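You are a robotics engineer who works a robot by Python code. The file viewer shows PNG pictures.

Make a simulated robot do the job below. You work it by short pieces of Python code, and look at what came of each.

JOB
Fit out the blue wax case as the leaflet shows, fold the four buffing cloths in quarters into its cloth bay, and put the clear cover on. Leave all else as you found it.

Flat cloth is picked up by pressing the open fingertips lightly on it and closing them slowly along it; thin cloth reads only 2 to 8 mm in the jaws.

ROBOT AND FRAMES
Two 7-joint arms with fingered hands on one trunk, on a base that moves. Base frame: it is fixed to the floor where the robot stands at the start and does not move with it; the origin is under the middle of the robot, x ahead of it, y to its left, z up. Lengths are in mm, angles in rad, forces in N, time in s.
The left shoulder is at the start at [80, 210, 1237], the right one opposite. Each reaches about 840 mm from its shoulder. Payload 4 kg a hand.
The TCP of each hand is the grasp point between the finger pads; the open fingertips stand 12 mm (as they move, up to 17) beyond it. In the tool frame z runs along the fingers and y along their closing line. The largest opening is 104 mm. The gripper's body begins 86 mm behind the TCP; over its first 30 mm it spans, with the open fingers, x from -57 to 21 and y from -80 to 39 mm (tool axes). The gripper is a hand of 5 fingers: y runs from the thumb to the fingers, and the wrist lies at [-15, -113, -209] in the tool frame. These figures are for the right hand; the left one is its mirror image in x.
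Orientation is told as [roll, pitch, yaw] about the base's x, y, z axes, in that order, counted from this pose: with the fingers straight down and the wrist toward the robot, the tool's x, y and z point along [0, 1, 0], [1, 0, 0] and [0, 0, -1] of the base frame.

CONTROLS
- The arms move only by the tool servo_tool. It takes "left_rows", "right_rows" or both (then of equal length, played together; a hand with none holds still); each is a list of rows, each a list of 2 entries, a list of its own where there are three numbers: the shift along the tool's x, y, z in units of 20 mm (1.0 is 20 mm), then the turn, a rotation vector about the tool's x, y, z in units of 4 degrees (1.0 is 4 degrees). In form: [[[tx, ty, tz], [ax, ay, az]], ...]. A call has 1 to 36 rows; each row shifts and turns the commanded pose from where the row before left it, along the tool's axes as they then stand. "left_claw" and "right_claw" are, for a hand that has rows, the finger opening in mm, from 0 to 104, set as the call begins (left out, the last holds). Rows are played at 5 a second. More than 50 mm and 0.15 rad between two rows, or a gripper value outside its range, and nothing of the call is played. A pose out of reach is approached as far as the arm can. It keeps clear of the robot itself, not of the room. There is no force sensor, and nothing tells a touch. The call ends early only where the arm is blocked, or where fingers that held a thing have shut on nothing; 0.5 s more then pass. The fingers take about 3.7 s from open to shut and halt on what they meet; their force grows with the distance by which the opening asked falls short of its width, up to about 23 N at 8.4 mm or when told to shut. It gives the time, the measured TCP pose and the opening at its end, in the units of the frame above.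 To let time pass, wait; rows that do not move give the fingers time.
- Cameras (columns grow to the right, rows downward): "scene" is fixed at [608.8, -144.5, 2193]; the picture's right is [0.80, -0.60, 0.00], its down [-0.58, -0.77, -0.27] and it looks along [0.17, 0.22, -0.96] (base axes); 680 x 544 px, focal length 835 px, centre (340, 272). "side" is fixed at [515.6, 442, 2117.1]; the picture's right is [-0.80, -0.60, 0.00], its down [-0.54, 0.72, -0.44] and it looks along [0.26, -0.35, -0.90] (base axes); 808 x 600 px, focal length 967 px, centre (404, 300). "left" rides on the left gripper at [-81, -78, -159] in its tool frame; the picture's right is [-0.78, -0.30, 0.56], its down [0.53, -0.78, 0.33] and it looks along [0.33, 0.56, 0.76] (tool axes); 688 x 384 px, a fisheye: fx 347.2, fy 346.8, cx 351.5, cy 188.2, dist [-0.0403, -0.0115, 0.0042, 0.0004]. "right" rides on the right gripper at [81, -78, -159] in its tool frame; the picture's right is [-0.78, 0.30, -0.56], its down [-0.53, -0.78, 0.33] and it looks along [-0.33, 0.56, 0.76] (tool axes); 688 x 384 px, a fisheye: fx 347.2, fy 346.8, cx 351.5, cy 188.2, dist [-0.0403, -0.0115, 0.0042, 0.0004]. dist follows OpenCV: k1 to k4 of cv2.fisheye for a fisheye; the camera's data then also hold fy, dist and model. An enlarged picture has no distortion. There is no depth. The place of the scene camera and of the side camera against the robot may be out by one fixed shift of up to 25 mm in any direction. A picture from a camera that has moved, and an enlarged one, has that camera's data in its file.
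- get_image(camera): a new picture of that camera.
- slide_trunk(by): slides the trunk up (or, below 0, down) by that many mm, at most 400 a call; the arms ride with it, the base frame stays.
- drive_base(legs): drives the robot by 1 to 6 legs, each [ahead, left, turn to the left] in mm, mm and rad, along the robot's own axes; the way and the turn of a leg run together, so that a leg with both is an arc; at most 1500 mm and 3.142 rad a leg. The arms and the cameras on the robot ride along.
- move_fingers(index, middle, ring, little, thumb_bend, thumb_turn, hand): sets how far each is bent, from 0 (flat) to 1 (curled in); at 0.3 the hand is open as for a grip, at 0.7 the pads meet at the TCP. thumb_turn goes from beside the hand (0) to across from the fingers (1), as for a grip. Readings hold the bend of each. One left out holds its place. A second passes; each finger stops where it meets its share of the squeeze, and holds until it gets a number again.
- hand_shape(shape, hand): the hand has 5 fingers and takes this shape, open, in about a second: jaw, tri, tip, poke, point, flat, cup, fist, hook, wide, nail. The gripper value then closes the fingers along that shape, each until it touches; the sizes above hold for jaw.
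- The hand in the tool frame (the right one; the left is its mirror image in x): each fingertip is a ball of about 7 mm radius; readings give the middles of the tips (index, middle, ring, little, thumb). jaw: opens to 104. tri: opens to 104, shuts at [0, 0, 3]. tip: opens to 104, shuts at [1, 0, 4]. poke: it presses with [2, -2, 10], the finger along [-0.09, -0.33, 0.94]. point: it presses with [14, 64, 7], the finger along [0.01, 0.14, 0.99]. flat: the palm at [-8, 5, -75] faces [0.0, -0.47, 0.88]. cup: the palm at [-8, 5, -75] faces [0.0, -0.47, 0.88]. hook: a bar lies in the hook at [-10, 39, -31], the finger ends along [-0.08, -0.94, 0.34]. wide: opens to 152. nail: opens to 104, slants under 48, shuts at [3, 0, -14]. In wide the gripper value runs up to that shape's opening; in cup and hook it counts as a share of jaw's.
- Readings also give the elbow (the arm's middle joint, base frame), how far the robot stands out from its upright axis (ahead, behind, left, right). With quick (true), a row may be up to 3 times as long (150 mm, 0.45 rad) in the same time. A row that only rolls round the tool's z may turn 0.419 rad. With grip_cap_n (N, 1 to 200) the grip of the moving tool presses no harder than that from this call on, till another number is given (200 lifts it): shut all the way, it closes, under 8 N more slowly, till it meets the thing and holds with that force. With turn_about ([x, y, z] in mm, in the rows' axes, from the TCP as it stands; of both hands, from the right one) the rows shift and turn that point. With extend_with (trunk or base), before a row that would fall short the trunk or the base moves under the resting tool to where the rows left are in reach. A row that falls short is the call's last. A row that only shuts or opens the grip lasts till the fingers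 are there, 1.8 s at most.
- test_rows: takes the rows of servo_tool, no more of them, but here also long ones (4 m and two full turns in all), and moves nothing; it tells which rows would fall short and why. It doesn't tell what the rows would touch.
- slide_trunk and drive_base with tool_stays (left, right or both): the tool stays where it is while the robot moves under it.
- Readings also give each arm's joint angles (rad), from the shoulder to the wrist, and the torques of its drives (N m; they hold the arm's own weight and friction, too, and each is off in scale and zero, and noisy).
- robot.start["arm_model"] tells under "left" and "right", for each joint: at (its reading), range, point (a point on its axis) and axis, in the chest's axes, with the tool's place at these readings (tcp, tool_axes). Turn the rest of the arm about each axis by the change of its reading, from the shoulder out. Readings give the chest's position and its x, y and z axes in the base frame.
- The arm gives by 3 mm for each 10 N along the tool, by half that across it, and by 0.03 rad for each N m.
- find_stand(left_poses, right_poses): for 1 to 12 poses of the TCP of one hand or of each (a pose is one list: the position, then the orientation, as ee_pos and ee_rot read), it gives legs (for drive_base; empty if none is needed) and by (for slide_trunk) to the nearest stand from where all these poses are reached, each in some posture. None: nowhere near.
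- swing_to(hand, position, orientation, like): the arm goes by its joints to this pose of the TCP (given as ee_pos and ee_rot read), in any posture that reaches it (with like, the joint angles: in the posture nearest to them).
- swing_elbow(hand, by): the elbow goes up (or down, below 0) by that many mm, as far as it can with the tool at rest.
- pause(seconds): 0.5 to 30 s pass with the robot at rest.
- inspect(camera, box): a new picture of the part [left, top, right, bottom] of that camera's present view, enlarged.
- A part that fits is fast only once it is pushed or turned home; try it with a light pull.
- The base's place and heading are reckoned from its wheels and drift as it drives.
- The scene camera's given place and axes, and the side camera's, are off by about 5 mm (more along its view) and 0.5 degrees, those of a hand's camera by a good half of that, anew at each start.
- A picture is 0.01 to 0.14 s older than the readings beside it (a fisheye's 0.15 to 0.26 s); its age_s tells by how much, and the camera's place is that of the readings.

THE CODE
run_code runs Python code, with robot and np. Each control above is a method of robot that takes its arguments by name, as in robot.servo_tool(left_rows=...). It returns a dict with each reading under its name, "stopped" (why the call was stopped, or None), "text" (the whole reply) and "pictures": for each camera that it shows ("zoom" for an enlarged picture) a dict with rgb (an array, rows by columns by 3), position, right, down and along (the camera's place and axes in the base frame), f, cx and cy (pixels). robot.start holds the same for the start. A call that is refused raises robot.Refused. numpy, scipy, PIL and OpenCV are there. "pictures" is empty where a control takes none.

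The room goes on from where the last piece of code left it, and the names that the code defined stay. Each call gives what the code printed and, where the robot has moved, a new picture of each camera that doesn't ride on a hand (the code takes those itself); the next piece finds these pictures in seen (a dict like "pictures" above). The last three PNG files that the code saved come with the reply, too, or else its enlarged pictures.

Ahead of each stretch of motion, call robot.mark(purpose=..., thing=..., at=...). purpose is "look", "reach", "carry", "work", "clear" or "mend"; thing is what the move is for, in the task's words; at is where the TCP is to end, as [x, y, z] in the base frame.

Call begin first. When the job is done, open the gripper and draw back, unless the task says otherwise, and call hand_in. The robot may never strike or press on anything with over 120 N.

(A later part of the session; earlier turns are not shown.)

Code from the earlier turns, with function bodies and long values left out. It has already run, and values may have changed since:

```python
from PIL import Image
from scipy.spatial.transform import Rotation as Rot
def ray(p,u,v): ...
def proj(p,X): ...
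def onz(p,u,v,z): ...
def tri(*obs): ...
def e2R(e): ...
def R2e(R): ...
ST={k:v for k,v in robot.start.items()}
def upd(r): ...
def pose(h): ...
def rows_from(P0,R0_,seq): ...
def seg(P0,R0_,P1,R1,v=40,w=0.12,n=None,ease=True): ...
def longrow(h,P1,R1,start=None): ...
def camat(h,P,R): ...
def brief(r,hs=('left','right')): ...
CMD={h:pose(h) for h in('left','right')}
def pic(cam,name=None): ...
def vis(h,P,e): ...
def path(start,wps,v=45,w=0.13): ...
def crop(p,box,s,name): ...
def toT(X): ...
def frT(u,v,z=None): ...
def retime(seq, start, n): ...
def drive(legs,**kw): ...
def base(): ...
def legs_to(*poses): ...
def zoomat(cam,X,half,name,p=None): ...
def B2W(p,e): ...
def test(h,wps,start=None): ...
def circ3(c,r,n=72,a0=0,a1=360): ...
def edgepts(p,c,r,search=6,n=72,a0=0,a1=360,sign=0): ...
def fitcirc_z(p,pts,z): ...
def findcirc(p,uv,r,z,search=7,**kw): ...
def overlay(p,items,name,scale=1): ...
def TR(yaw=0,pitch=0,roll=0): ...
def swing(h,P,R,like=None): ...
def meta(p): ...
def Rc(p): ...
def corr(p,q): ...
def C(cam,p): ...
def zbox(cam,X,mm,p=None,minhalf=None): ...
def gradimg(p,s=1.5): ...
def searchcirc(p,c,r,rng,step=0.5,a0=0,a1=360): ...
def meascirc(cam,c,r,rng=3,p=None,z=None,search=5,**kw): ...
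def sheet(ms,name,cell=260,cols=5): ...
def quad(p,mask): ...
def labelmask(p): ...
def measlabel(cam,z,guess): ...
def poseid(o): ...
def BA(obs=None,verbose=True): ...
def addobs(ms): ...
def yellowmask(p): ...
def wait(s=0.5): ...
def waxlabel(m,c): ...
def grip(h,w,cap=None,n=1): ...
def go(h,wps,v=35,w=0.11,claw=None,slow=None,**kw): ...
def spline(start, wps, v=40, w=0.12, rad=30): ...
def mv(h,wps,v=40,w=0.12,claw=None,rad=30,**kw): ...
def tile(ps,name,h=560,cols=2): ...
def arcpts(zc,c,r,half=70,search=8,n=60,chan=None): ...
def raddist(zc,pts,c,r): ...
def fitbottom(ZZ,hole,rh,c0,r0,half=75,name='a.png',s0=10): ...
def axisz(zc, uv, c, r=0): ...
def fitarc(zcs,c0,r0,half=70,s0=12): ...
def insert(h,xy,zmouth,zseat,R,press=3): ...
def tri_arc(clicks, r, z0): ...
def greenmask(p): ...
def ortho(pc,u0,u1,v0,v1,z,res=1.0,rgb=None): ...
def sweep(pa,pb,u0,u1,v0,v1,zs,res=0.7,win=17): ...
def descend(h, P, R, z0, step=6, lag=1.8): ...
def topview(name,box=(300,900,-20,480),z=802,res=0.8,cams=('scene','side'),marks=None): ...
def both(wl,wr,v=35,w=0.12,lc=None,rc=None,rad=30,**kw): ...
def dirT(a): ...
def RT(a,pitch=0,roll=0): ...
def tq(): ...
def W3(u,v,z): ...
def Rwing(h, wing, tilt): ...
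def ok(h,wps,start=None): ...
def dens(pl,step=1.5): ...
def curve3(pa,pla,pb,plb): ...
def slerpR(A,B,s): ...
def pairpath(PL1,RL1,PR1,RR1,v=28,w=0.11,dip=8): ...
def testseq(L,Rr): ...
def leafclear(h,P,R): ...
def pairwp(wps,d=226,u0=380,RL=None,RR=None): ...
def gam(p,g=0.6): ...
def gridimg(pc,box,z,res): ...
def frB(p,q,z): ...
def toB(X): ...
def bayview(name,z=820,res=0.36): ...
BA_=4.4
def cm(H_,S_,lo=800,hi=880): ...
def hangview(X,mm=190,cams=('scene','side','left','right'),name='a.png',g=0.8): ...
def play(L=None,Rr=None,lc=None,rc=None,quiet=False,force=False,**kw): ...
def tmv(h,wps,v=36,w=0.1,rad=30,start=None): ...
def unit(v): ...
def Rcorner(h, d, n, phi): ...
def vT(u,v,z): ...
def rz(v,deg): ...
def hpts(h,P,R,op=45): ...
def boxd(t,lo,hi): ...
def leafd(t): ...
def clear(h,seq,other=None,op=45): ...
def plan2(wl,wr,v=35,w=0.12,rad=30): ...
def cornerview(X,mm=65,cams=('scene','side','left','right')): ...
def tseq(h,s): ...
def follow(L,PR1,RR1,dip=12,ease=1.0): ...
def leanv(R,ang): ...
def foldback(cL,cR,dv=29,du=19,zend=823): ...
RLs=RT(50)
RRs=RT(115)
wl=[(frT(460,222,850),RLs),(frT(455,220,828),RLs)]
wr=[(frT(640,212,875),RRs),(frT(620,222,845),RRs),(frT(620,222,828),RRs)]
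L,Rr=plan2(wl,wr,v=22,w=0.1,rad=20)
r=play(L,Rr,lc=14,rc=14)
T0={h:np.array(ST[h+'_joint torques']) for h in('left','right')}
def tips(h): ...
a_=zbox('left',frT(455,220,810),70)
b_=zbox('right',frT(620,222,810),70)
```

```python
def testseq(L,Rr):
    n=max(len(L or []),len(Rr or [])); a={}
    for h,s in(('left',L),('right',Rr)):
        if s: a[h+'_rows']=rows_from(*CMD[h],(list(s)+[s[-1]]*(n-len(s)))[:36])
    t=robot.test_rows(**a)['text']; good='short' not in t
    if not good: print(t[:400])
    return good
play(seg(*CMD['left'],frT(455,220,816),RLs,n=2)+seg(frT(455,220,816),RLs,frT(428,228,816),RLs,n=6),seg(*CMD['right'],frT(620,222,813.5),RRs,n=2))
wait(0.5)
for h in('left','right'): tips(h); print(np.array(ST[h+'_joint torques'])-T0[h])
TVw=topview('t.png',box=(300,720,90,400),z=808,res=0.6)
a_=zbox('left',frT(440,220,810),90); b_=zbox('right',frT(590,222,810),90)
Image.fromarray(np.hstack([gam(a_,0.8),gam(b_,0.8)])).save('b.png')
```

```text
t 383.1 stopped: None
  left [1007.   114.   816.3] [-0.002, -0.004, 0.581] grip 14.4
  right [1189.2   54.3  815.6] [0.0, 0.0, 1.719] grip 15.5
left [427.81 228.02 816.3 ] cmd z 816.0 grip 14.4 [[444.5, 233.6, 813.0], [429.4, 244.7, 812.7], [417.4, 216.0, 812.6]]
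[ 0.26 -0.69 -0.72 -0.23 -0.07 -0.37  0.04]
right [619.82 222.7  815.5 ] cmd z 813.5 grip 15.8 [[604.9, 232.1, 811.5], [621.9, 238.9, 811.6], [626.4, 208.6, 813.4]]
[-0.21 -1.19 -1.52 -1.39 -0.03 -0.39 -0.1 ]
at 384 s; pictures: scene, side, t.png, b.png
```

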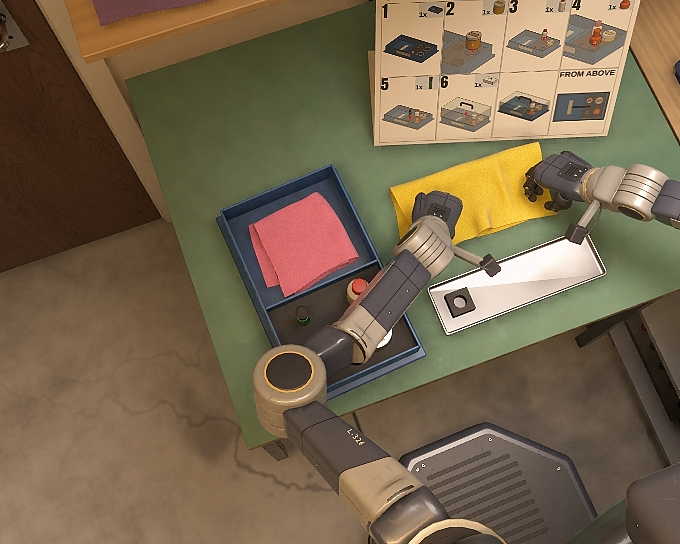

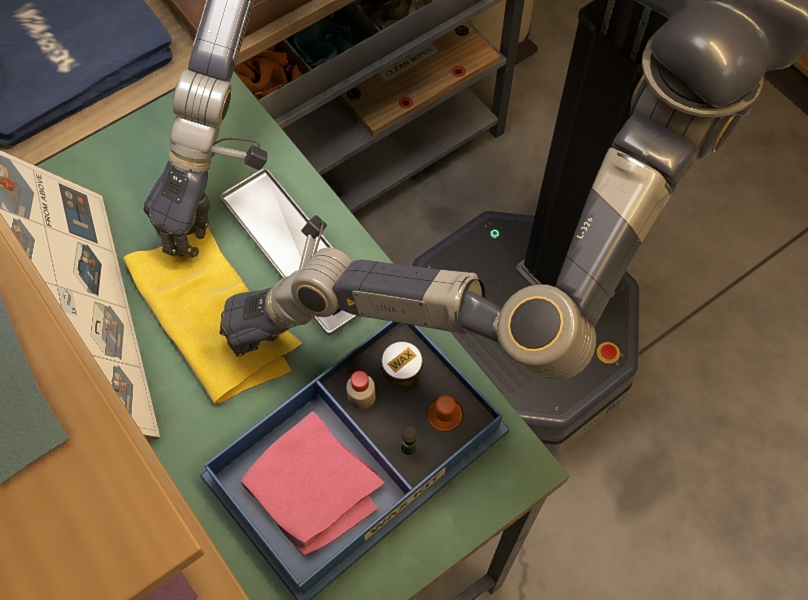

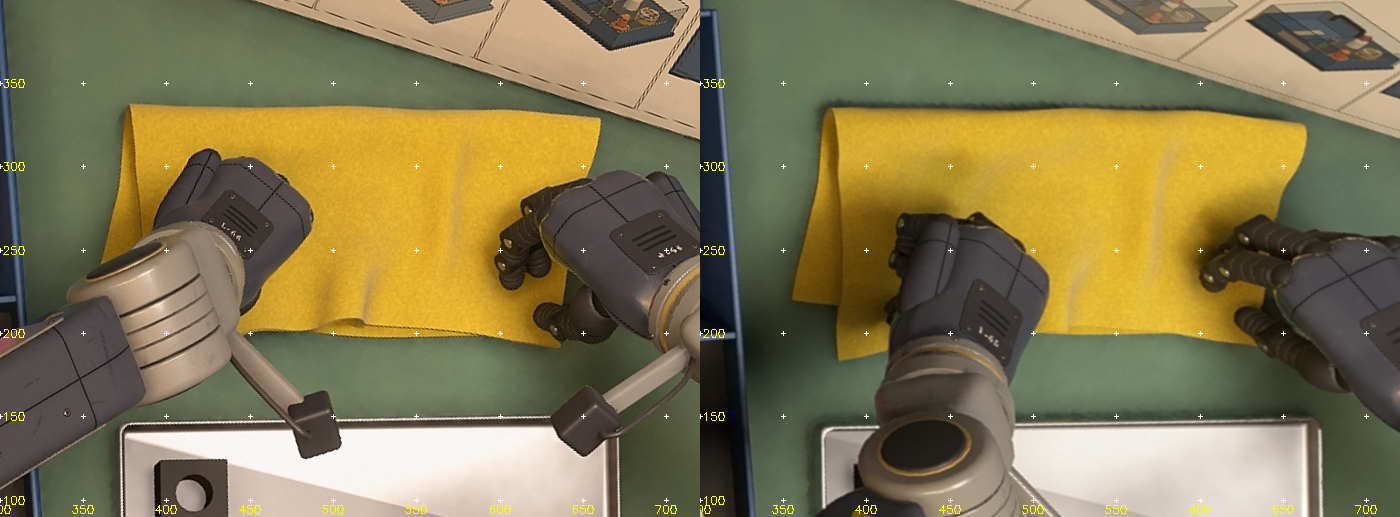

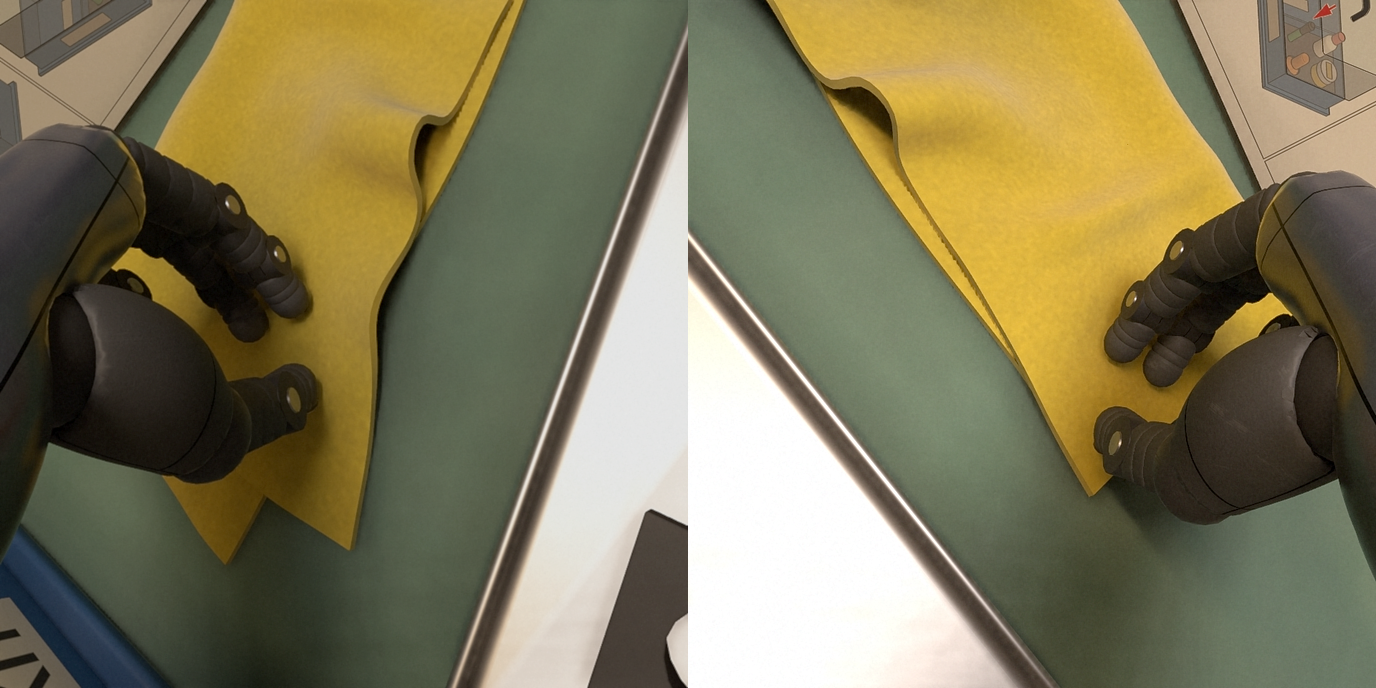

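```python
play(seg(*CMD['left'],frT(413,238,816.3),RT(41),n=6),None)
wait(0.5)
for h in('left','right'): tips(h)
TVw=topview('t.png',box=(300,720,90,400),z=808,res=0.6)
a_=zbox('left',frT(420,220,810),90); b_=zbox('right',frT(590,222,810),90)
Image.fromarray(np.hstack([gam(a_,0.8),gam(b_,0.8)])).save('b.png')
```

```text
t 385.3 stopped: None
  left [995.6 127.6 816.4] [-0.002, -0.003, 0.421] grip 13.3
left [413.26 237.66 816.3 ] cmd z 816.3 grip 14.0 [[429.1, 240.7, 813.1], [417.5, 253.9, 812.6], [401.1, 227.4, 812.7]]
right [620.02 223.07 815.4 ] cmd z 813.5 grip 10.1 [[607.1, 227.6, 811.9], [623.5, 236.8, 811.3], [625.3, 213.1, 813.0]]
at 386 s; pictures: scene, side, t.png, b.png
```

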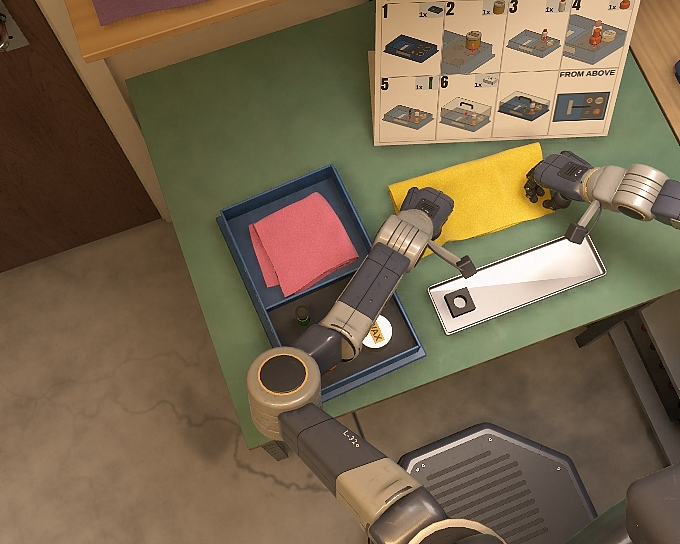

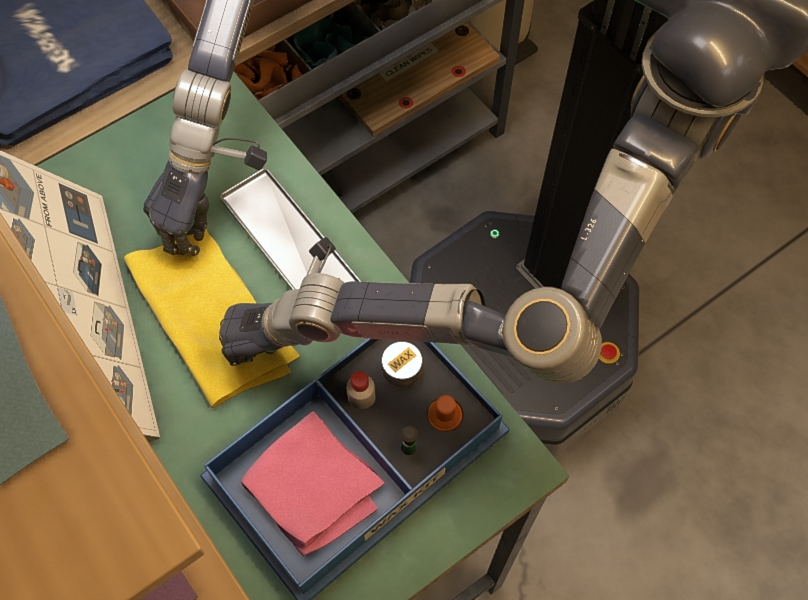

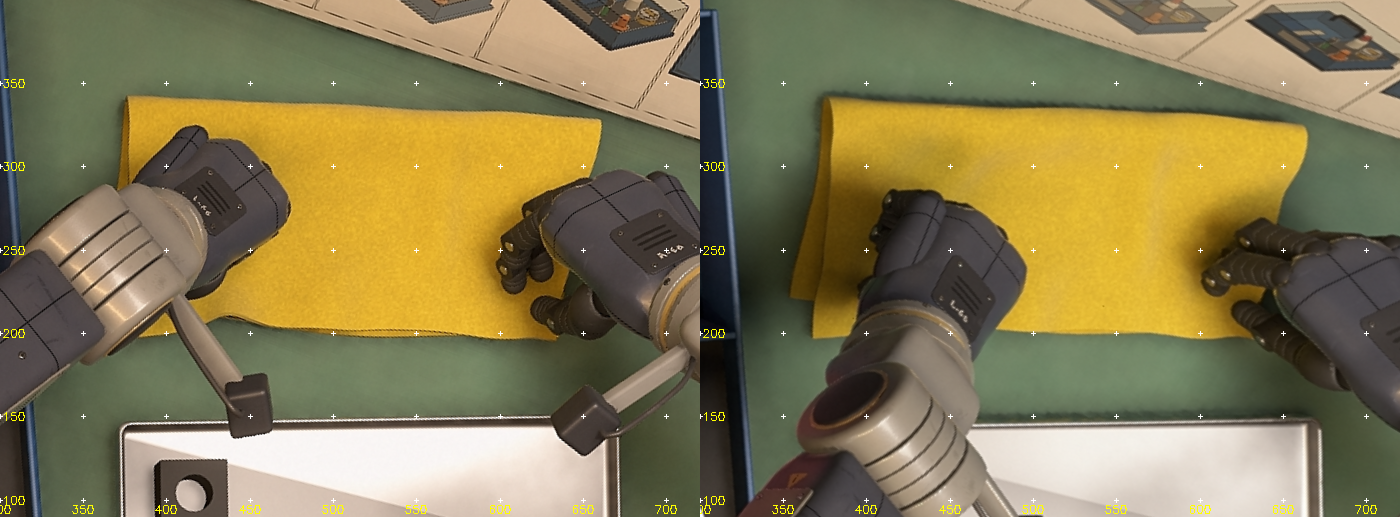

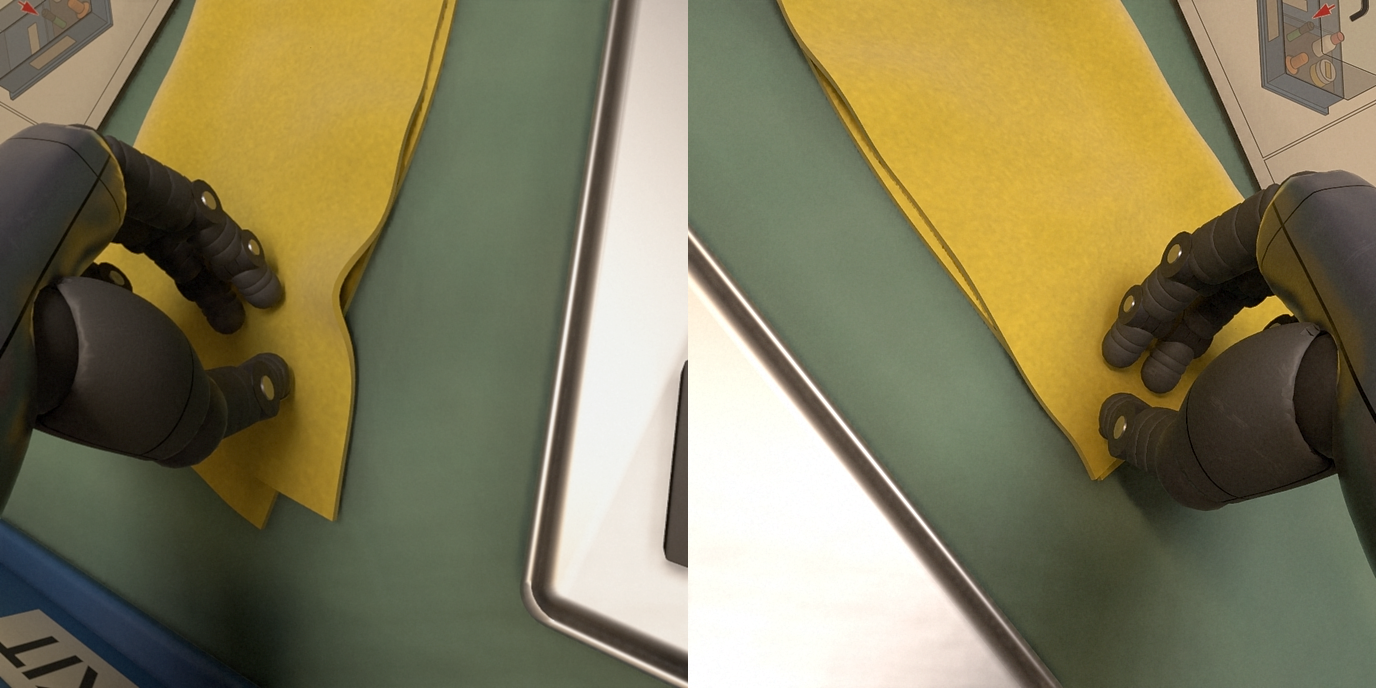

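```python
cS=(505,267)
def Rpinch(a,lean,thumb=0.03):
    R=leanv(RT(a),np.radians(lean)); return R@Rot.from_rotvec([-thumb,0,0]).as_matrix()
for lean in(1,2,3,4):
    R=Rpinch(-2.5,lean); 
    print(lean,tmv('left',[(frT(418,240,845),RT(41)),(frT(495,264,855),R),(frT(*cS,835),R),(frT(*cS,812),R)],v=22),[round((R@np.array(f))[2],1) for f in[(-9,32,4),(9,32,4.3),(0,-32,3.1)]])
```

```text
1 left hand would fall short: row 11 (row 11: joint 4 at its end (1 is at the shoulder); short by 18.0 mm and 0.0 rad; the last pose is in reach with the trunk moved by -50.0 mm; with extend_with the ro [np.float64(-3.2), np.float64(-3.2), np.float64(-4.0)]
2 left hand would fall short: row 11 (row 11: joint 4 at its end (1 is at the shoulder); short by 11.0 mm and 0.0 rad; the last pose is in reach with the trunk moved by -50.0 mm; with extend_with the ro [np.float64(-3.4), np.float64(-3.1), np.float64(-4.0)]
3 left hand would fall short: row 12 (row 12: joint 4 at its end (1 is at the shoulder); short by 9.0 mm and 0.0 rad; the last pose is in reach with the trunk moved by -50.0 mm; with extend_with the rob [np.float64(-3.6), np.float64(-2.9), np.float64(-4.0)]
4 ok [np.float64(-3.8), np.float64(-2.8), np.float64(-4.0)]
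at 386 s; pictures: scene, side
```

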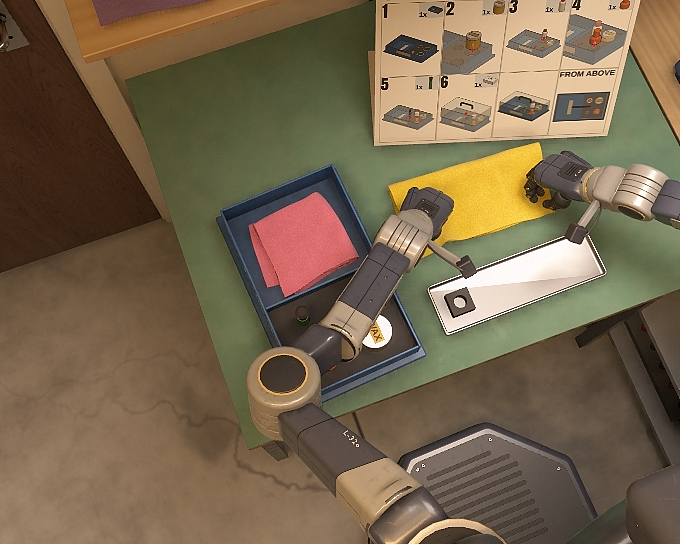

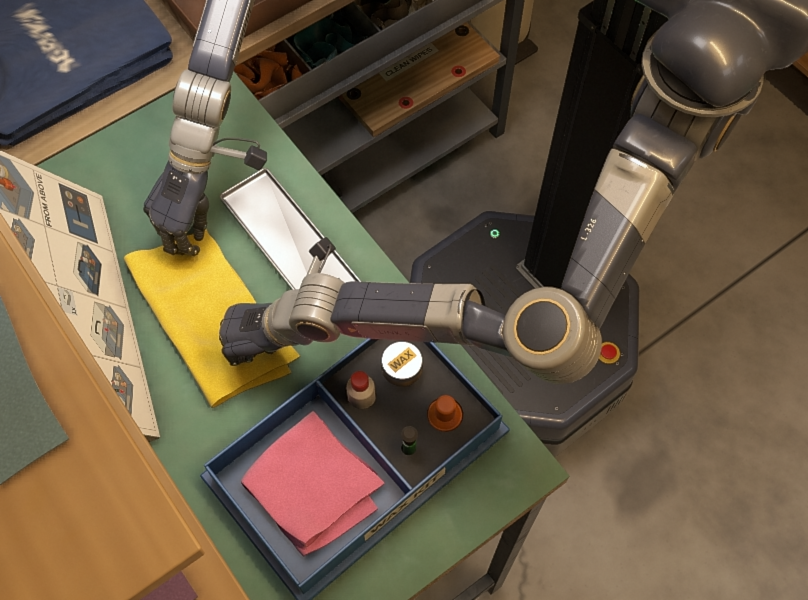

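```python
R=Rpinch(-2.5,0.5)
robot.mark(purpose='reach',thing='yellow buffing cloth, middle of the strip',at=frT(*cS,814).tolist())
(PL,RLc),(PR,RRc)=CMD['left'],CMD['right']
play([(PL+[0,0,8],RLc),(PL+[0,0,24],RLc)],[(PR+[0,0,8],RRc),(PR+[0,0,24],RRc)],quiet=True)
L,Rr=plan2([(frT(460,252,880),RT(20)),(frT(*cS,888),R)],[(frT(680,190,920),RT(100)),(frT(790,100,1010),RT(70))],v=30,w=0.12,rad=30)
r=play(L,Rr,lc=52,rc=50); assert not r['stopped']
def trunk(by):
    r=upd(robot.slide_trunk(by=by))
    for h in('left','right'): CMD[h]=(CMD[h][0]+[0,0,by],CMD[h][1])
    print('trunk',r['stopped'],r['chest position'],[(toT(pose(h)[0])-toT(CMD[h][0])).round(1) for h in('left','right')])
trunk(-50)
T0={h:np.array(ST[h+'_joint torques']) for h in('left','right')}
play(seg(*CMD['left'],frT(*cS,822),R,n=2)+seg(frT(*cS,822),R,frT(*cS,813.8),R,n=3),None)
wait(0.5); tips('left'); print(np.array(ST['left_joint torques'])-T0['left'])
TVw=topview('t.png',box=(300,720,90,400),z=808,res=0.6)
a_=zbox('left',frT(*cS,812),90); Image.fromarray(gam(a_,0.8)).save('b.png')
```

```text
11 rows True L {'table': 30, 'tray': 65, 'case': 70, 'parts': 71, 'leaf': 111, 'hand': 113} R {'table': 33, 'tray': 37, 'leaf': 93}
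t 390.2 stopped: None
  left [1091.7  128.8  887.1] [0.01, -0.031, -0.333] grip 50.9
  right [1317.4 -112.  1010.5] [0.002, 0.004, 0.932] grip 48.8
trunk None [825.7, -409.4, 1188.0] [array([-0.7, -0.5,  0.1]), array([-0.5, -0.1,  0.8])]
t 392.9 stopped: None
  left [1092.   129.1  815.7] [0.012, -0.03, -0.335] grip 51.5
left [505.12 266.59 815.7 ] cmd z 813.8 grip 51.5 [[537.6, 256.7, 812.9], [538.9, 274.0, 813.4], [470.9, 268.0, 812.5]]
[ 0.71 -2.09 -1.55 -0.54 -0.58  0.03 -0.04]
at 393 s; pictures: scene, side, t.png, b.png
```

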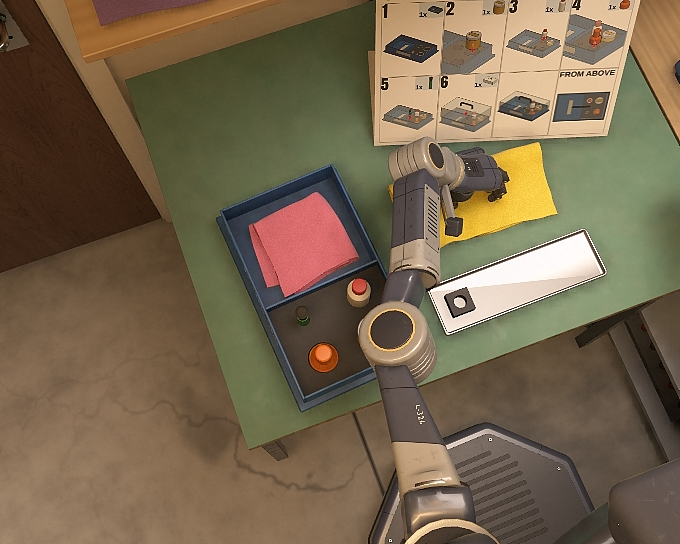

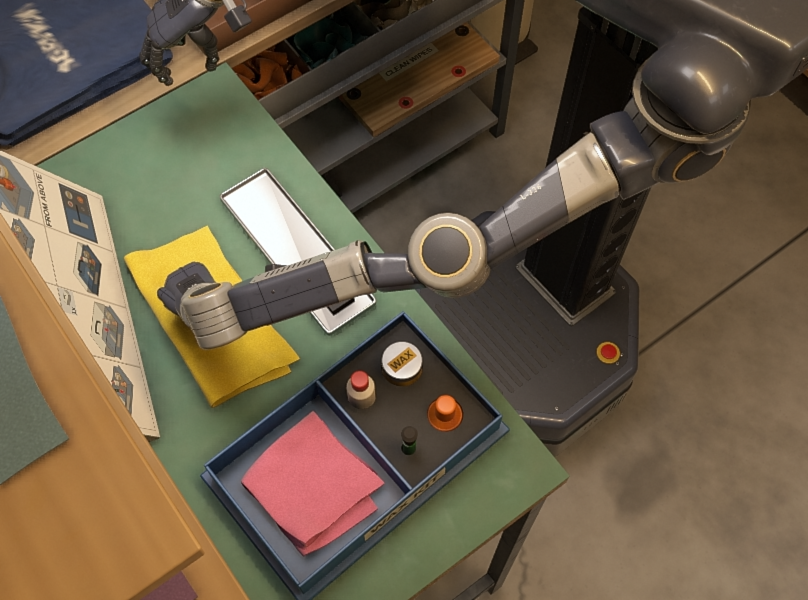

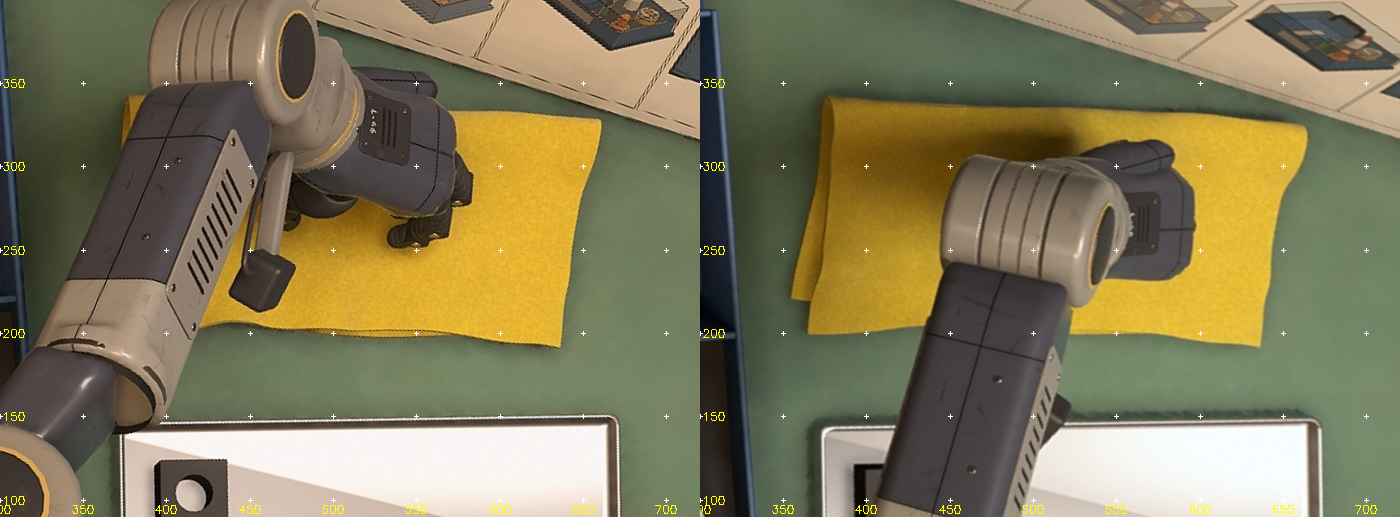

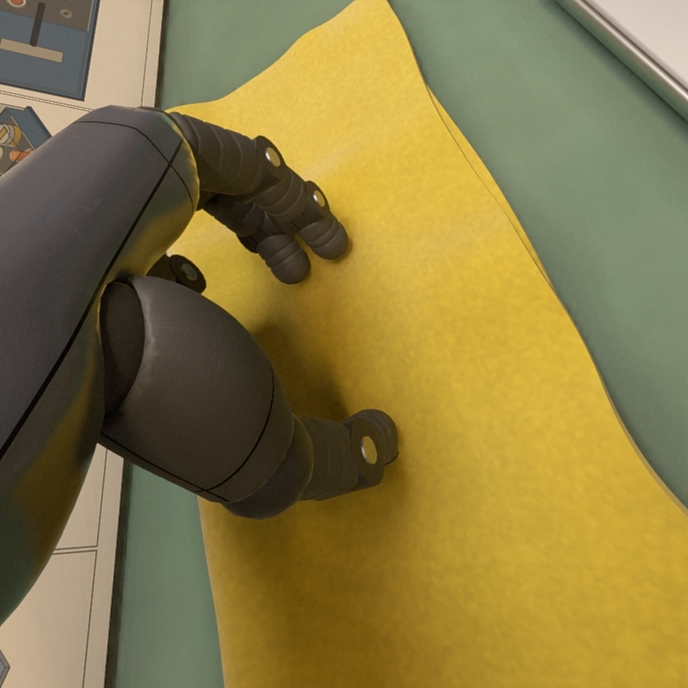

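```python
robot.mark(purpose='work',thing='fold the yellow buffing cloth in quarters',at=frT(*cS,985).tolist())
grip('left',28,cap=23,n=5)
wait(0.5); tips('left'); print(np.array(ST['left_joint torques'])-T0['left'])
TVw=topview('t.png',box=(300,720,90,400),z=808,res=0.6)
a_=zbox('left',frT(*cS,812),90); Image.fromarray(gam(a_,0.8)).save('b.png')
```

```text
t 395.1 None grip 17.8 [[-8.0, 14.4, 4.6], [9.6, 13.7, 3.0], [24.6, -6.5, -62.3], [36.6, -7.5, -68.3], [-0.9, -11.7, 2.0]]
left [505.7  266.76 815.3 ] cmd z 813.8 grip 16.0 [[520.2, 257.0, 811.9], [519.9, 275.8, 812.9], [493.1, 266.7, 812.2]]
[ 0.86 -2.3  -1.7  -0.32 -0.75 -0.27  0.02]
at 396 s; pictures: scene, side, t.png, b.png
```

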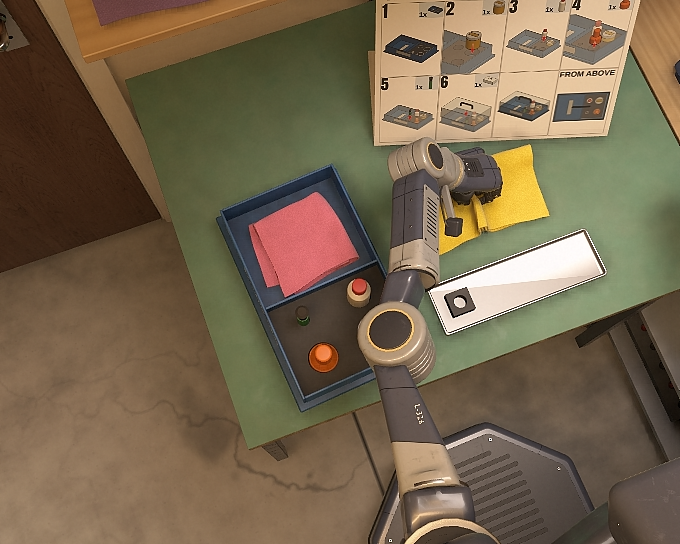

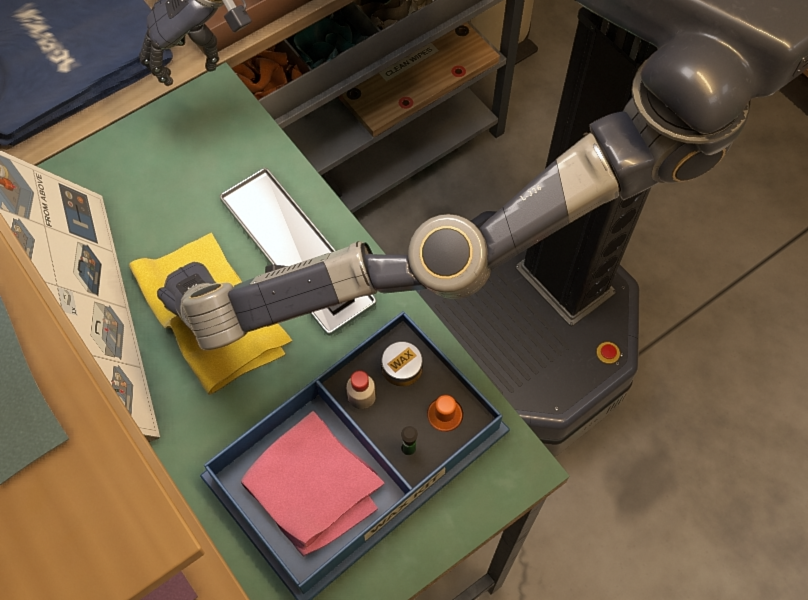

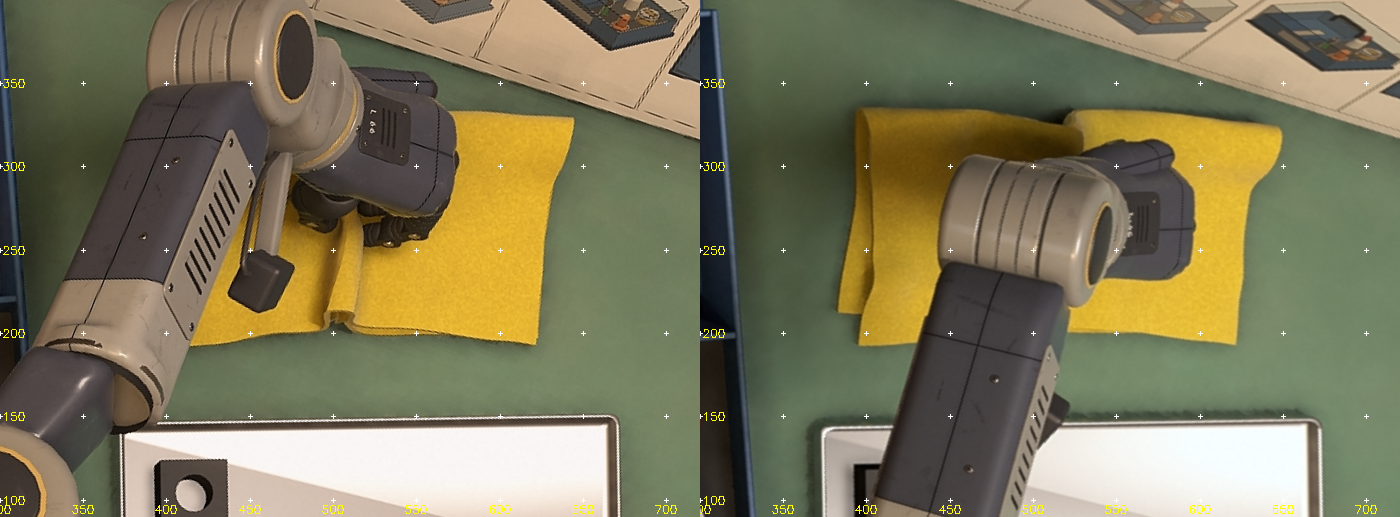

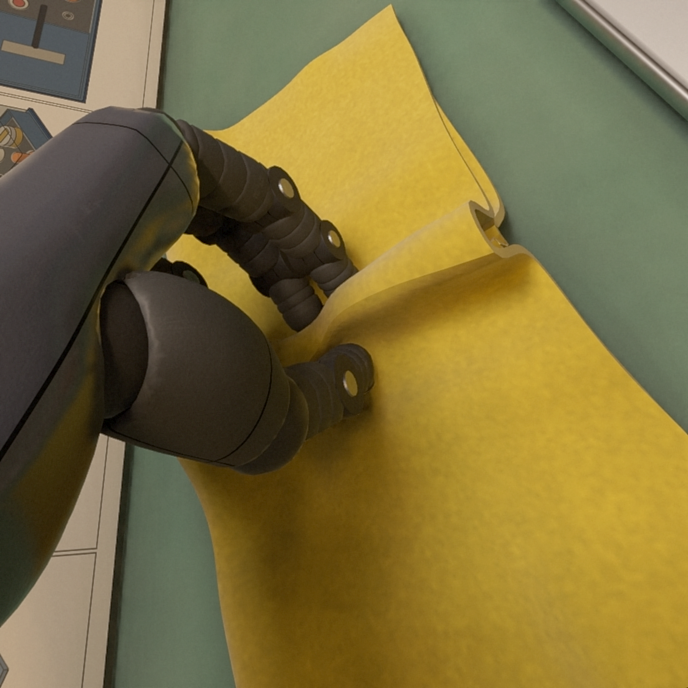

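```python
grip('left',0,cap=18,n=5)
mv('left',[(frT(*cS,860),R),(frT(500,268,985),R)],v=18,rad=20)
wait(1.0); print(ST['left_grip_width'],ST['left_fingertips'])
HV,ims=hangview(frT(500,268,920),120)
Image.fromarray(ims[0]).save('a.png');Image.fromarray(ims[1]).save('b.png');Image.fromarray(np.hstack(ims[2:])).save('c.png')
```

```text
t 397.3 None grip 8.3 [[-7.5, 10.8, 4.1], [8.8, 10.1, 3.1], [24.8, -4.9, -65.0], [37.7, -6.3, -69.3], [-1.0, -7.8, 2.5]]
t 399.9 stopped: None
  left [1086.3  130.9  984. ] [0.01, -0.031, -0.333] grip 8.3
8.3 [[-8.3, 9.7, 2.0], [10.3, 8.8, 2.8], [25.7, -4.5, -65.0], [37.7, -6.3, -69.3], [0.1, -7.9, 2.1]]
at 401 s; pictures: scene, side, a.png, b.png, c.png
```

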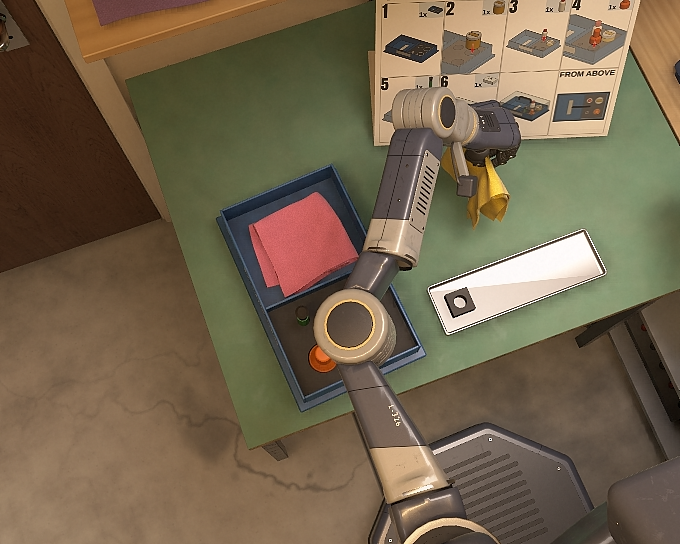

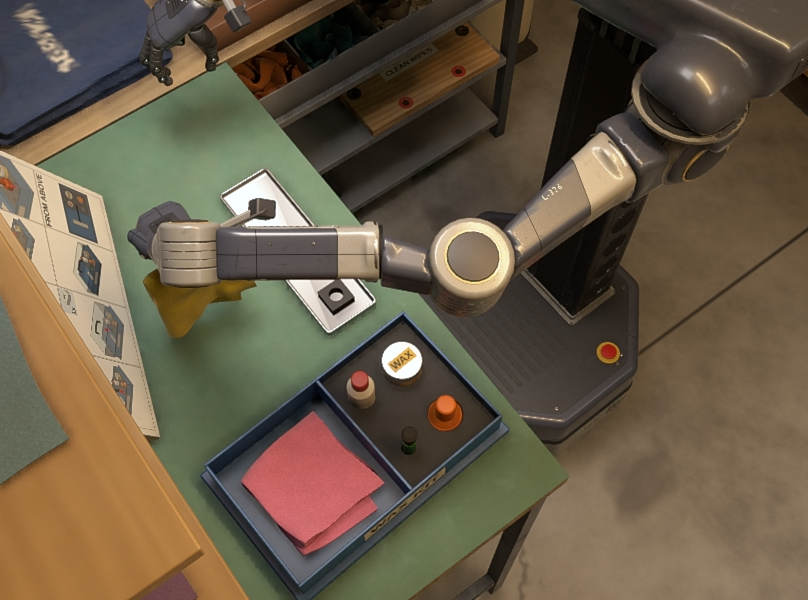

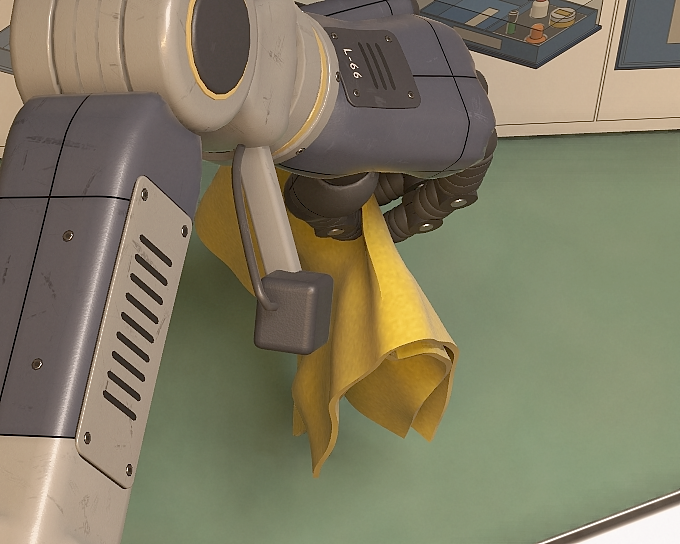

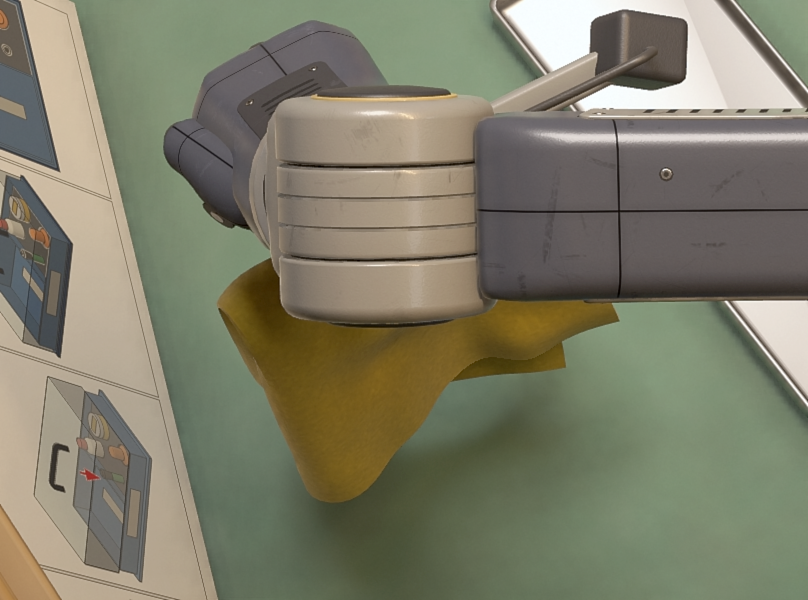

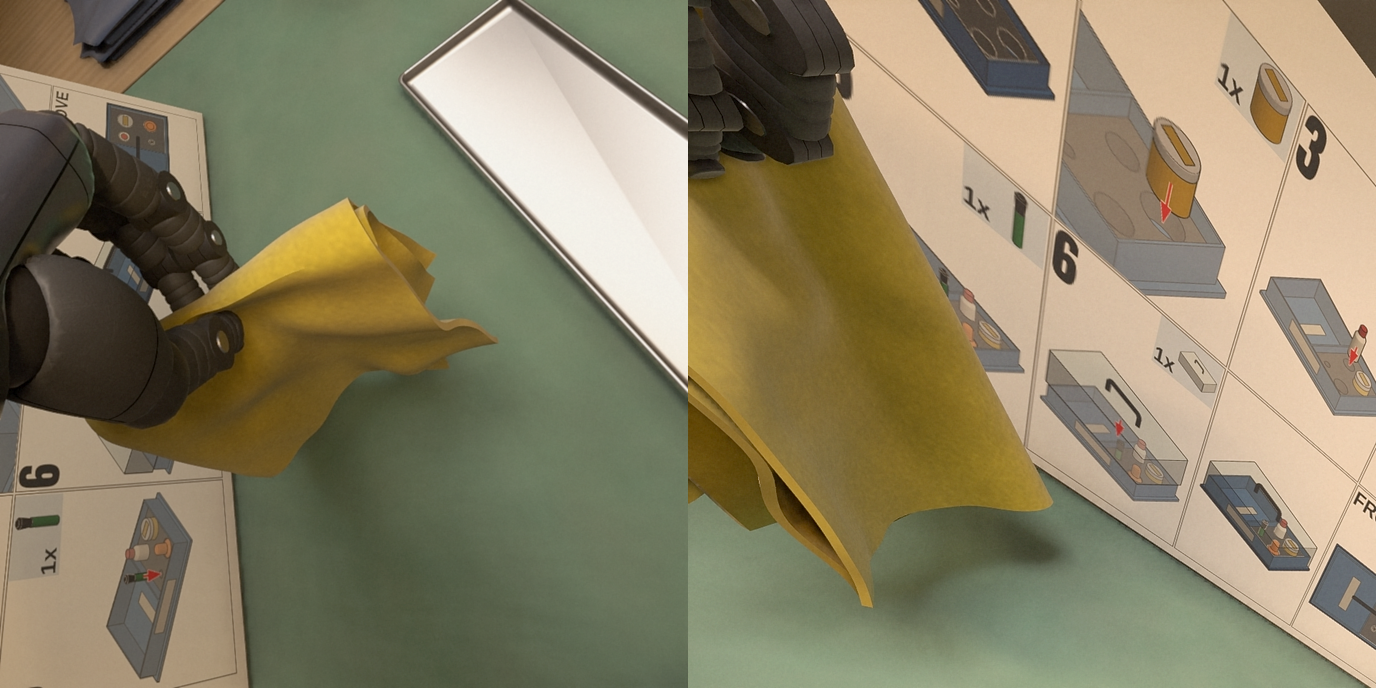

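```python
Rb0=RT(BA_); Rb1=RT(BA_,-0.2)
W_=[(frB(185,-2,952),Rb0),(frB(105,0,940),RT(BA_,-0.12)),(frB(40,0,905),Rb1),(frB(-22,0,884),Rb1),(frB(-38,0,862),Rb1)]
s=spline(CMD['left'],W_,18,0.1,24); print(len(s),tseq('left',s),clear('left',s,None,8))
robot.mark(purpose='carry',thing='yellow buffing cloth into the cloth bay',at=frB(-42,0,850).tolist())
play(s,None)
wait(0.6)
BV=bayview('t.png',z=828)
a_=zbox('left',frB(20,0,835),110); Image.fromarray(gam(a_,0.8)).save('b.png')
```

```text
22 ok {'table': 45, 'case': -8, 'parts': 83, 'shelf': 113}
t 407.2 stopped: None
  left [763.8 248.8 860.5] [-0.004, -0.201, -0.213] grip 7.9
at 408 s; pictures: scene, side, t.png, b.png
```

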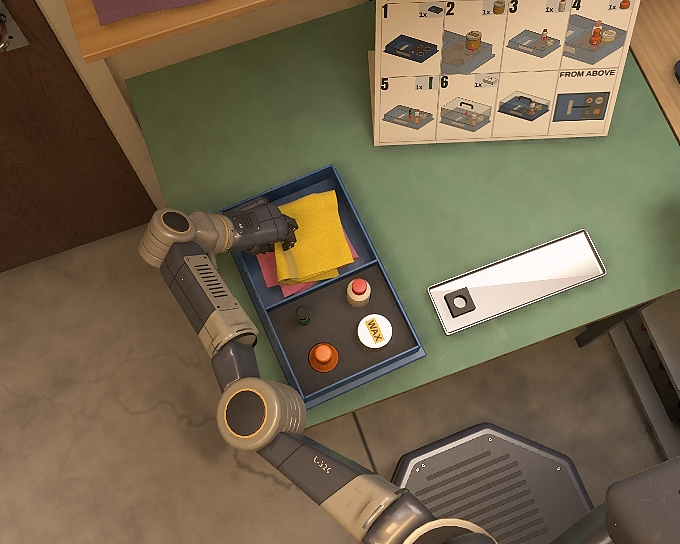

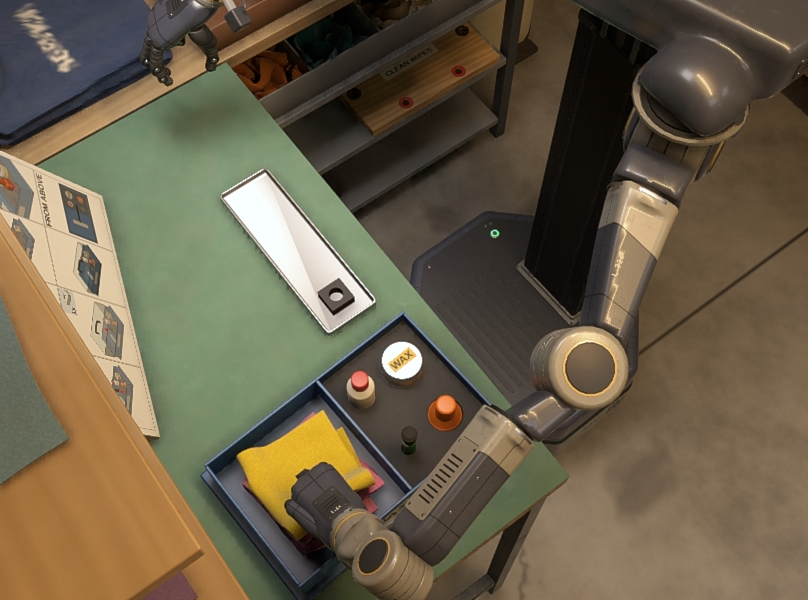

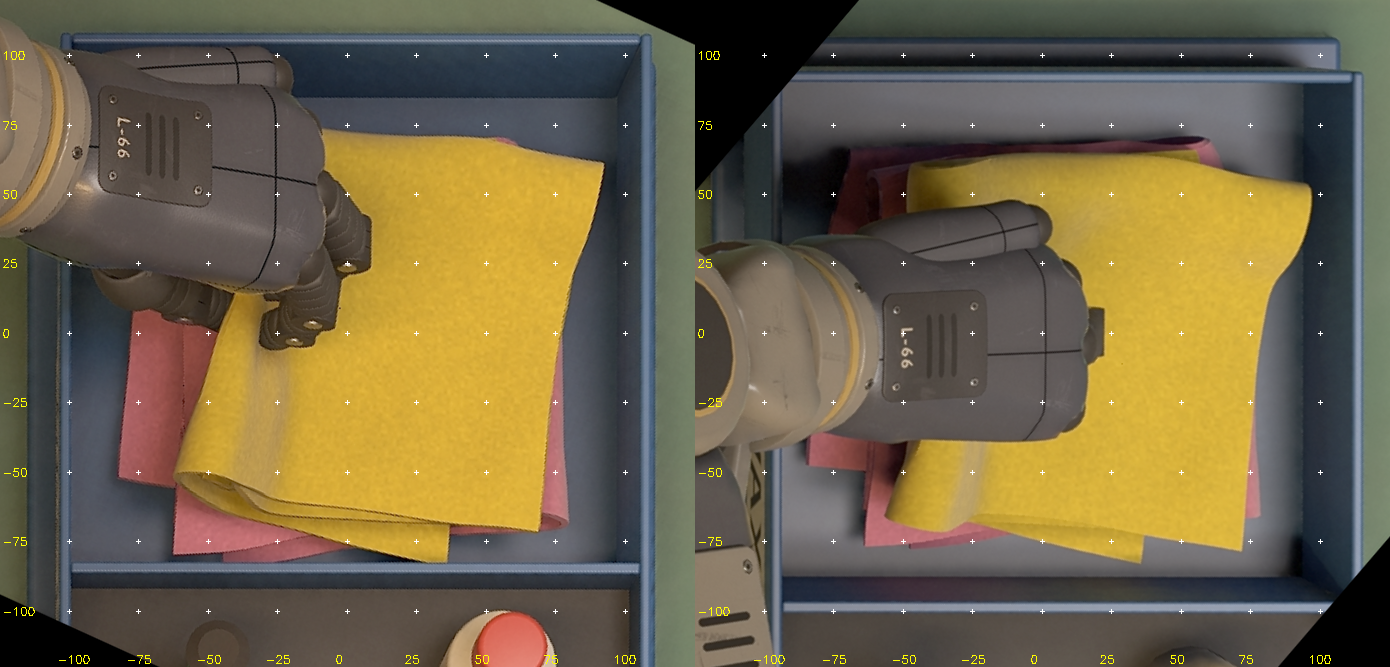

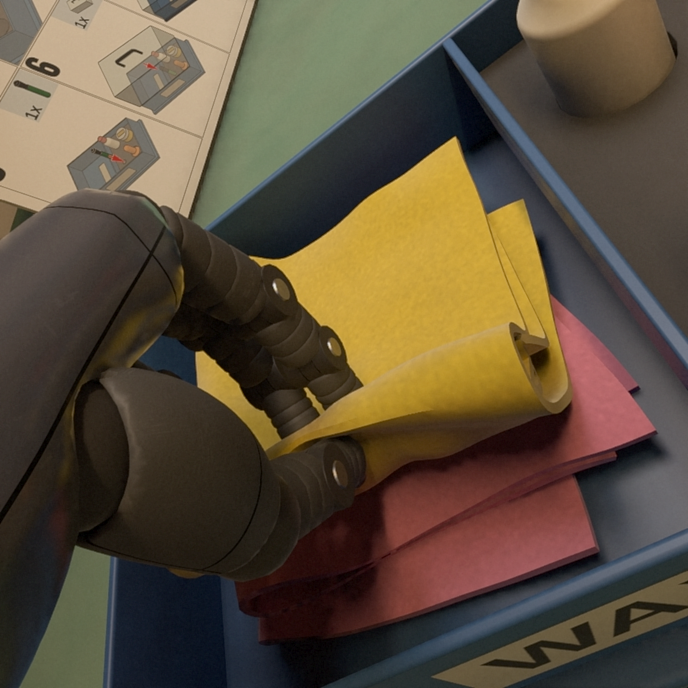

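```python
Rb2=RT(BA_,-0.14)
mv('left',[(frB(-44,0,852),Rb1),(frB(-47,0,843),Rb2)],v=7,rad=6)
robot.mark(purpose='clear',thing='yellow buffing cloth',at=frT(330,170,1040).tolist())
grip('left',24,n=1)
mv('left',[(frB(-45,0,885),Rb2),(frB(-20,-10,950),RT(BA_+8)),(frT(340,170,1040),RT(55))],v=26,w=0.12,rad=30)
wait(0.6)
BV=bayview('t.png',z=830)
```

```text
t 409.2 stopped: None
  left [754.4 251.3 842.3] [0.004, -0.145, -0.215] grip 7.9
t 410.5 None grip 23.9 [[-9.0, 19.5, 3.6], [9.0, 19.5, 3.8], [25.1, -6.8, -56.0], [36.9, -7.2, -61.6], [-0.1, -20.2, 3.7]]
t 414.3 stopped: None
  left [ 904.9   82.9 1038.8] [-0.005, 0.0, 0.67] grip 23.9
at 415 s; pictures: scene, side, t.png
```

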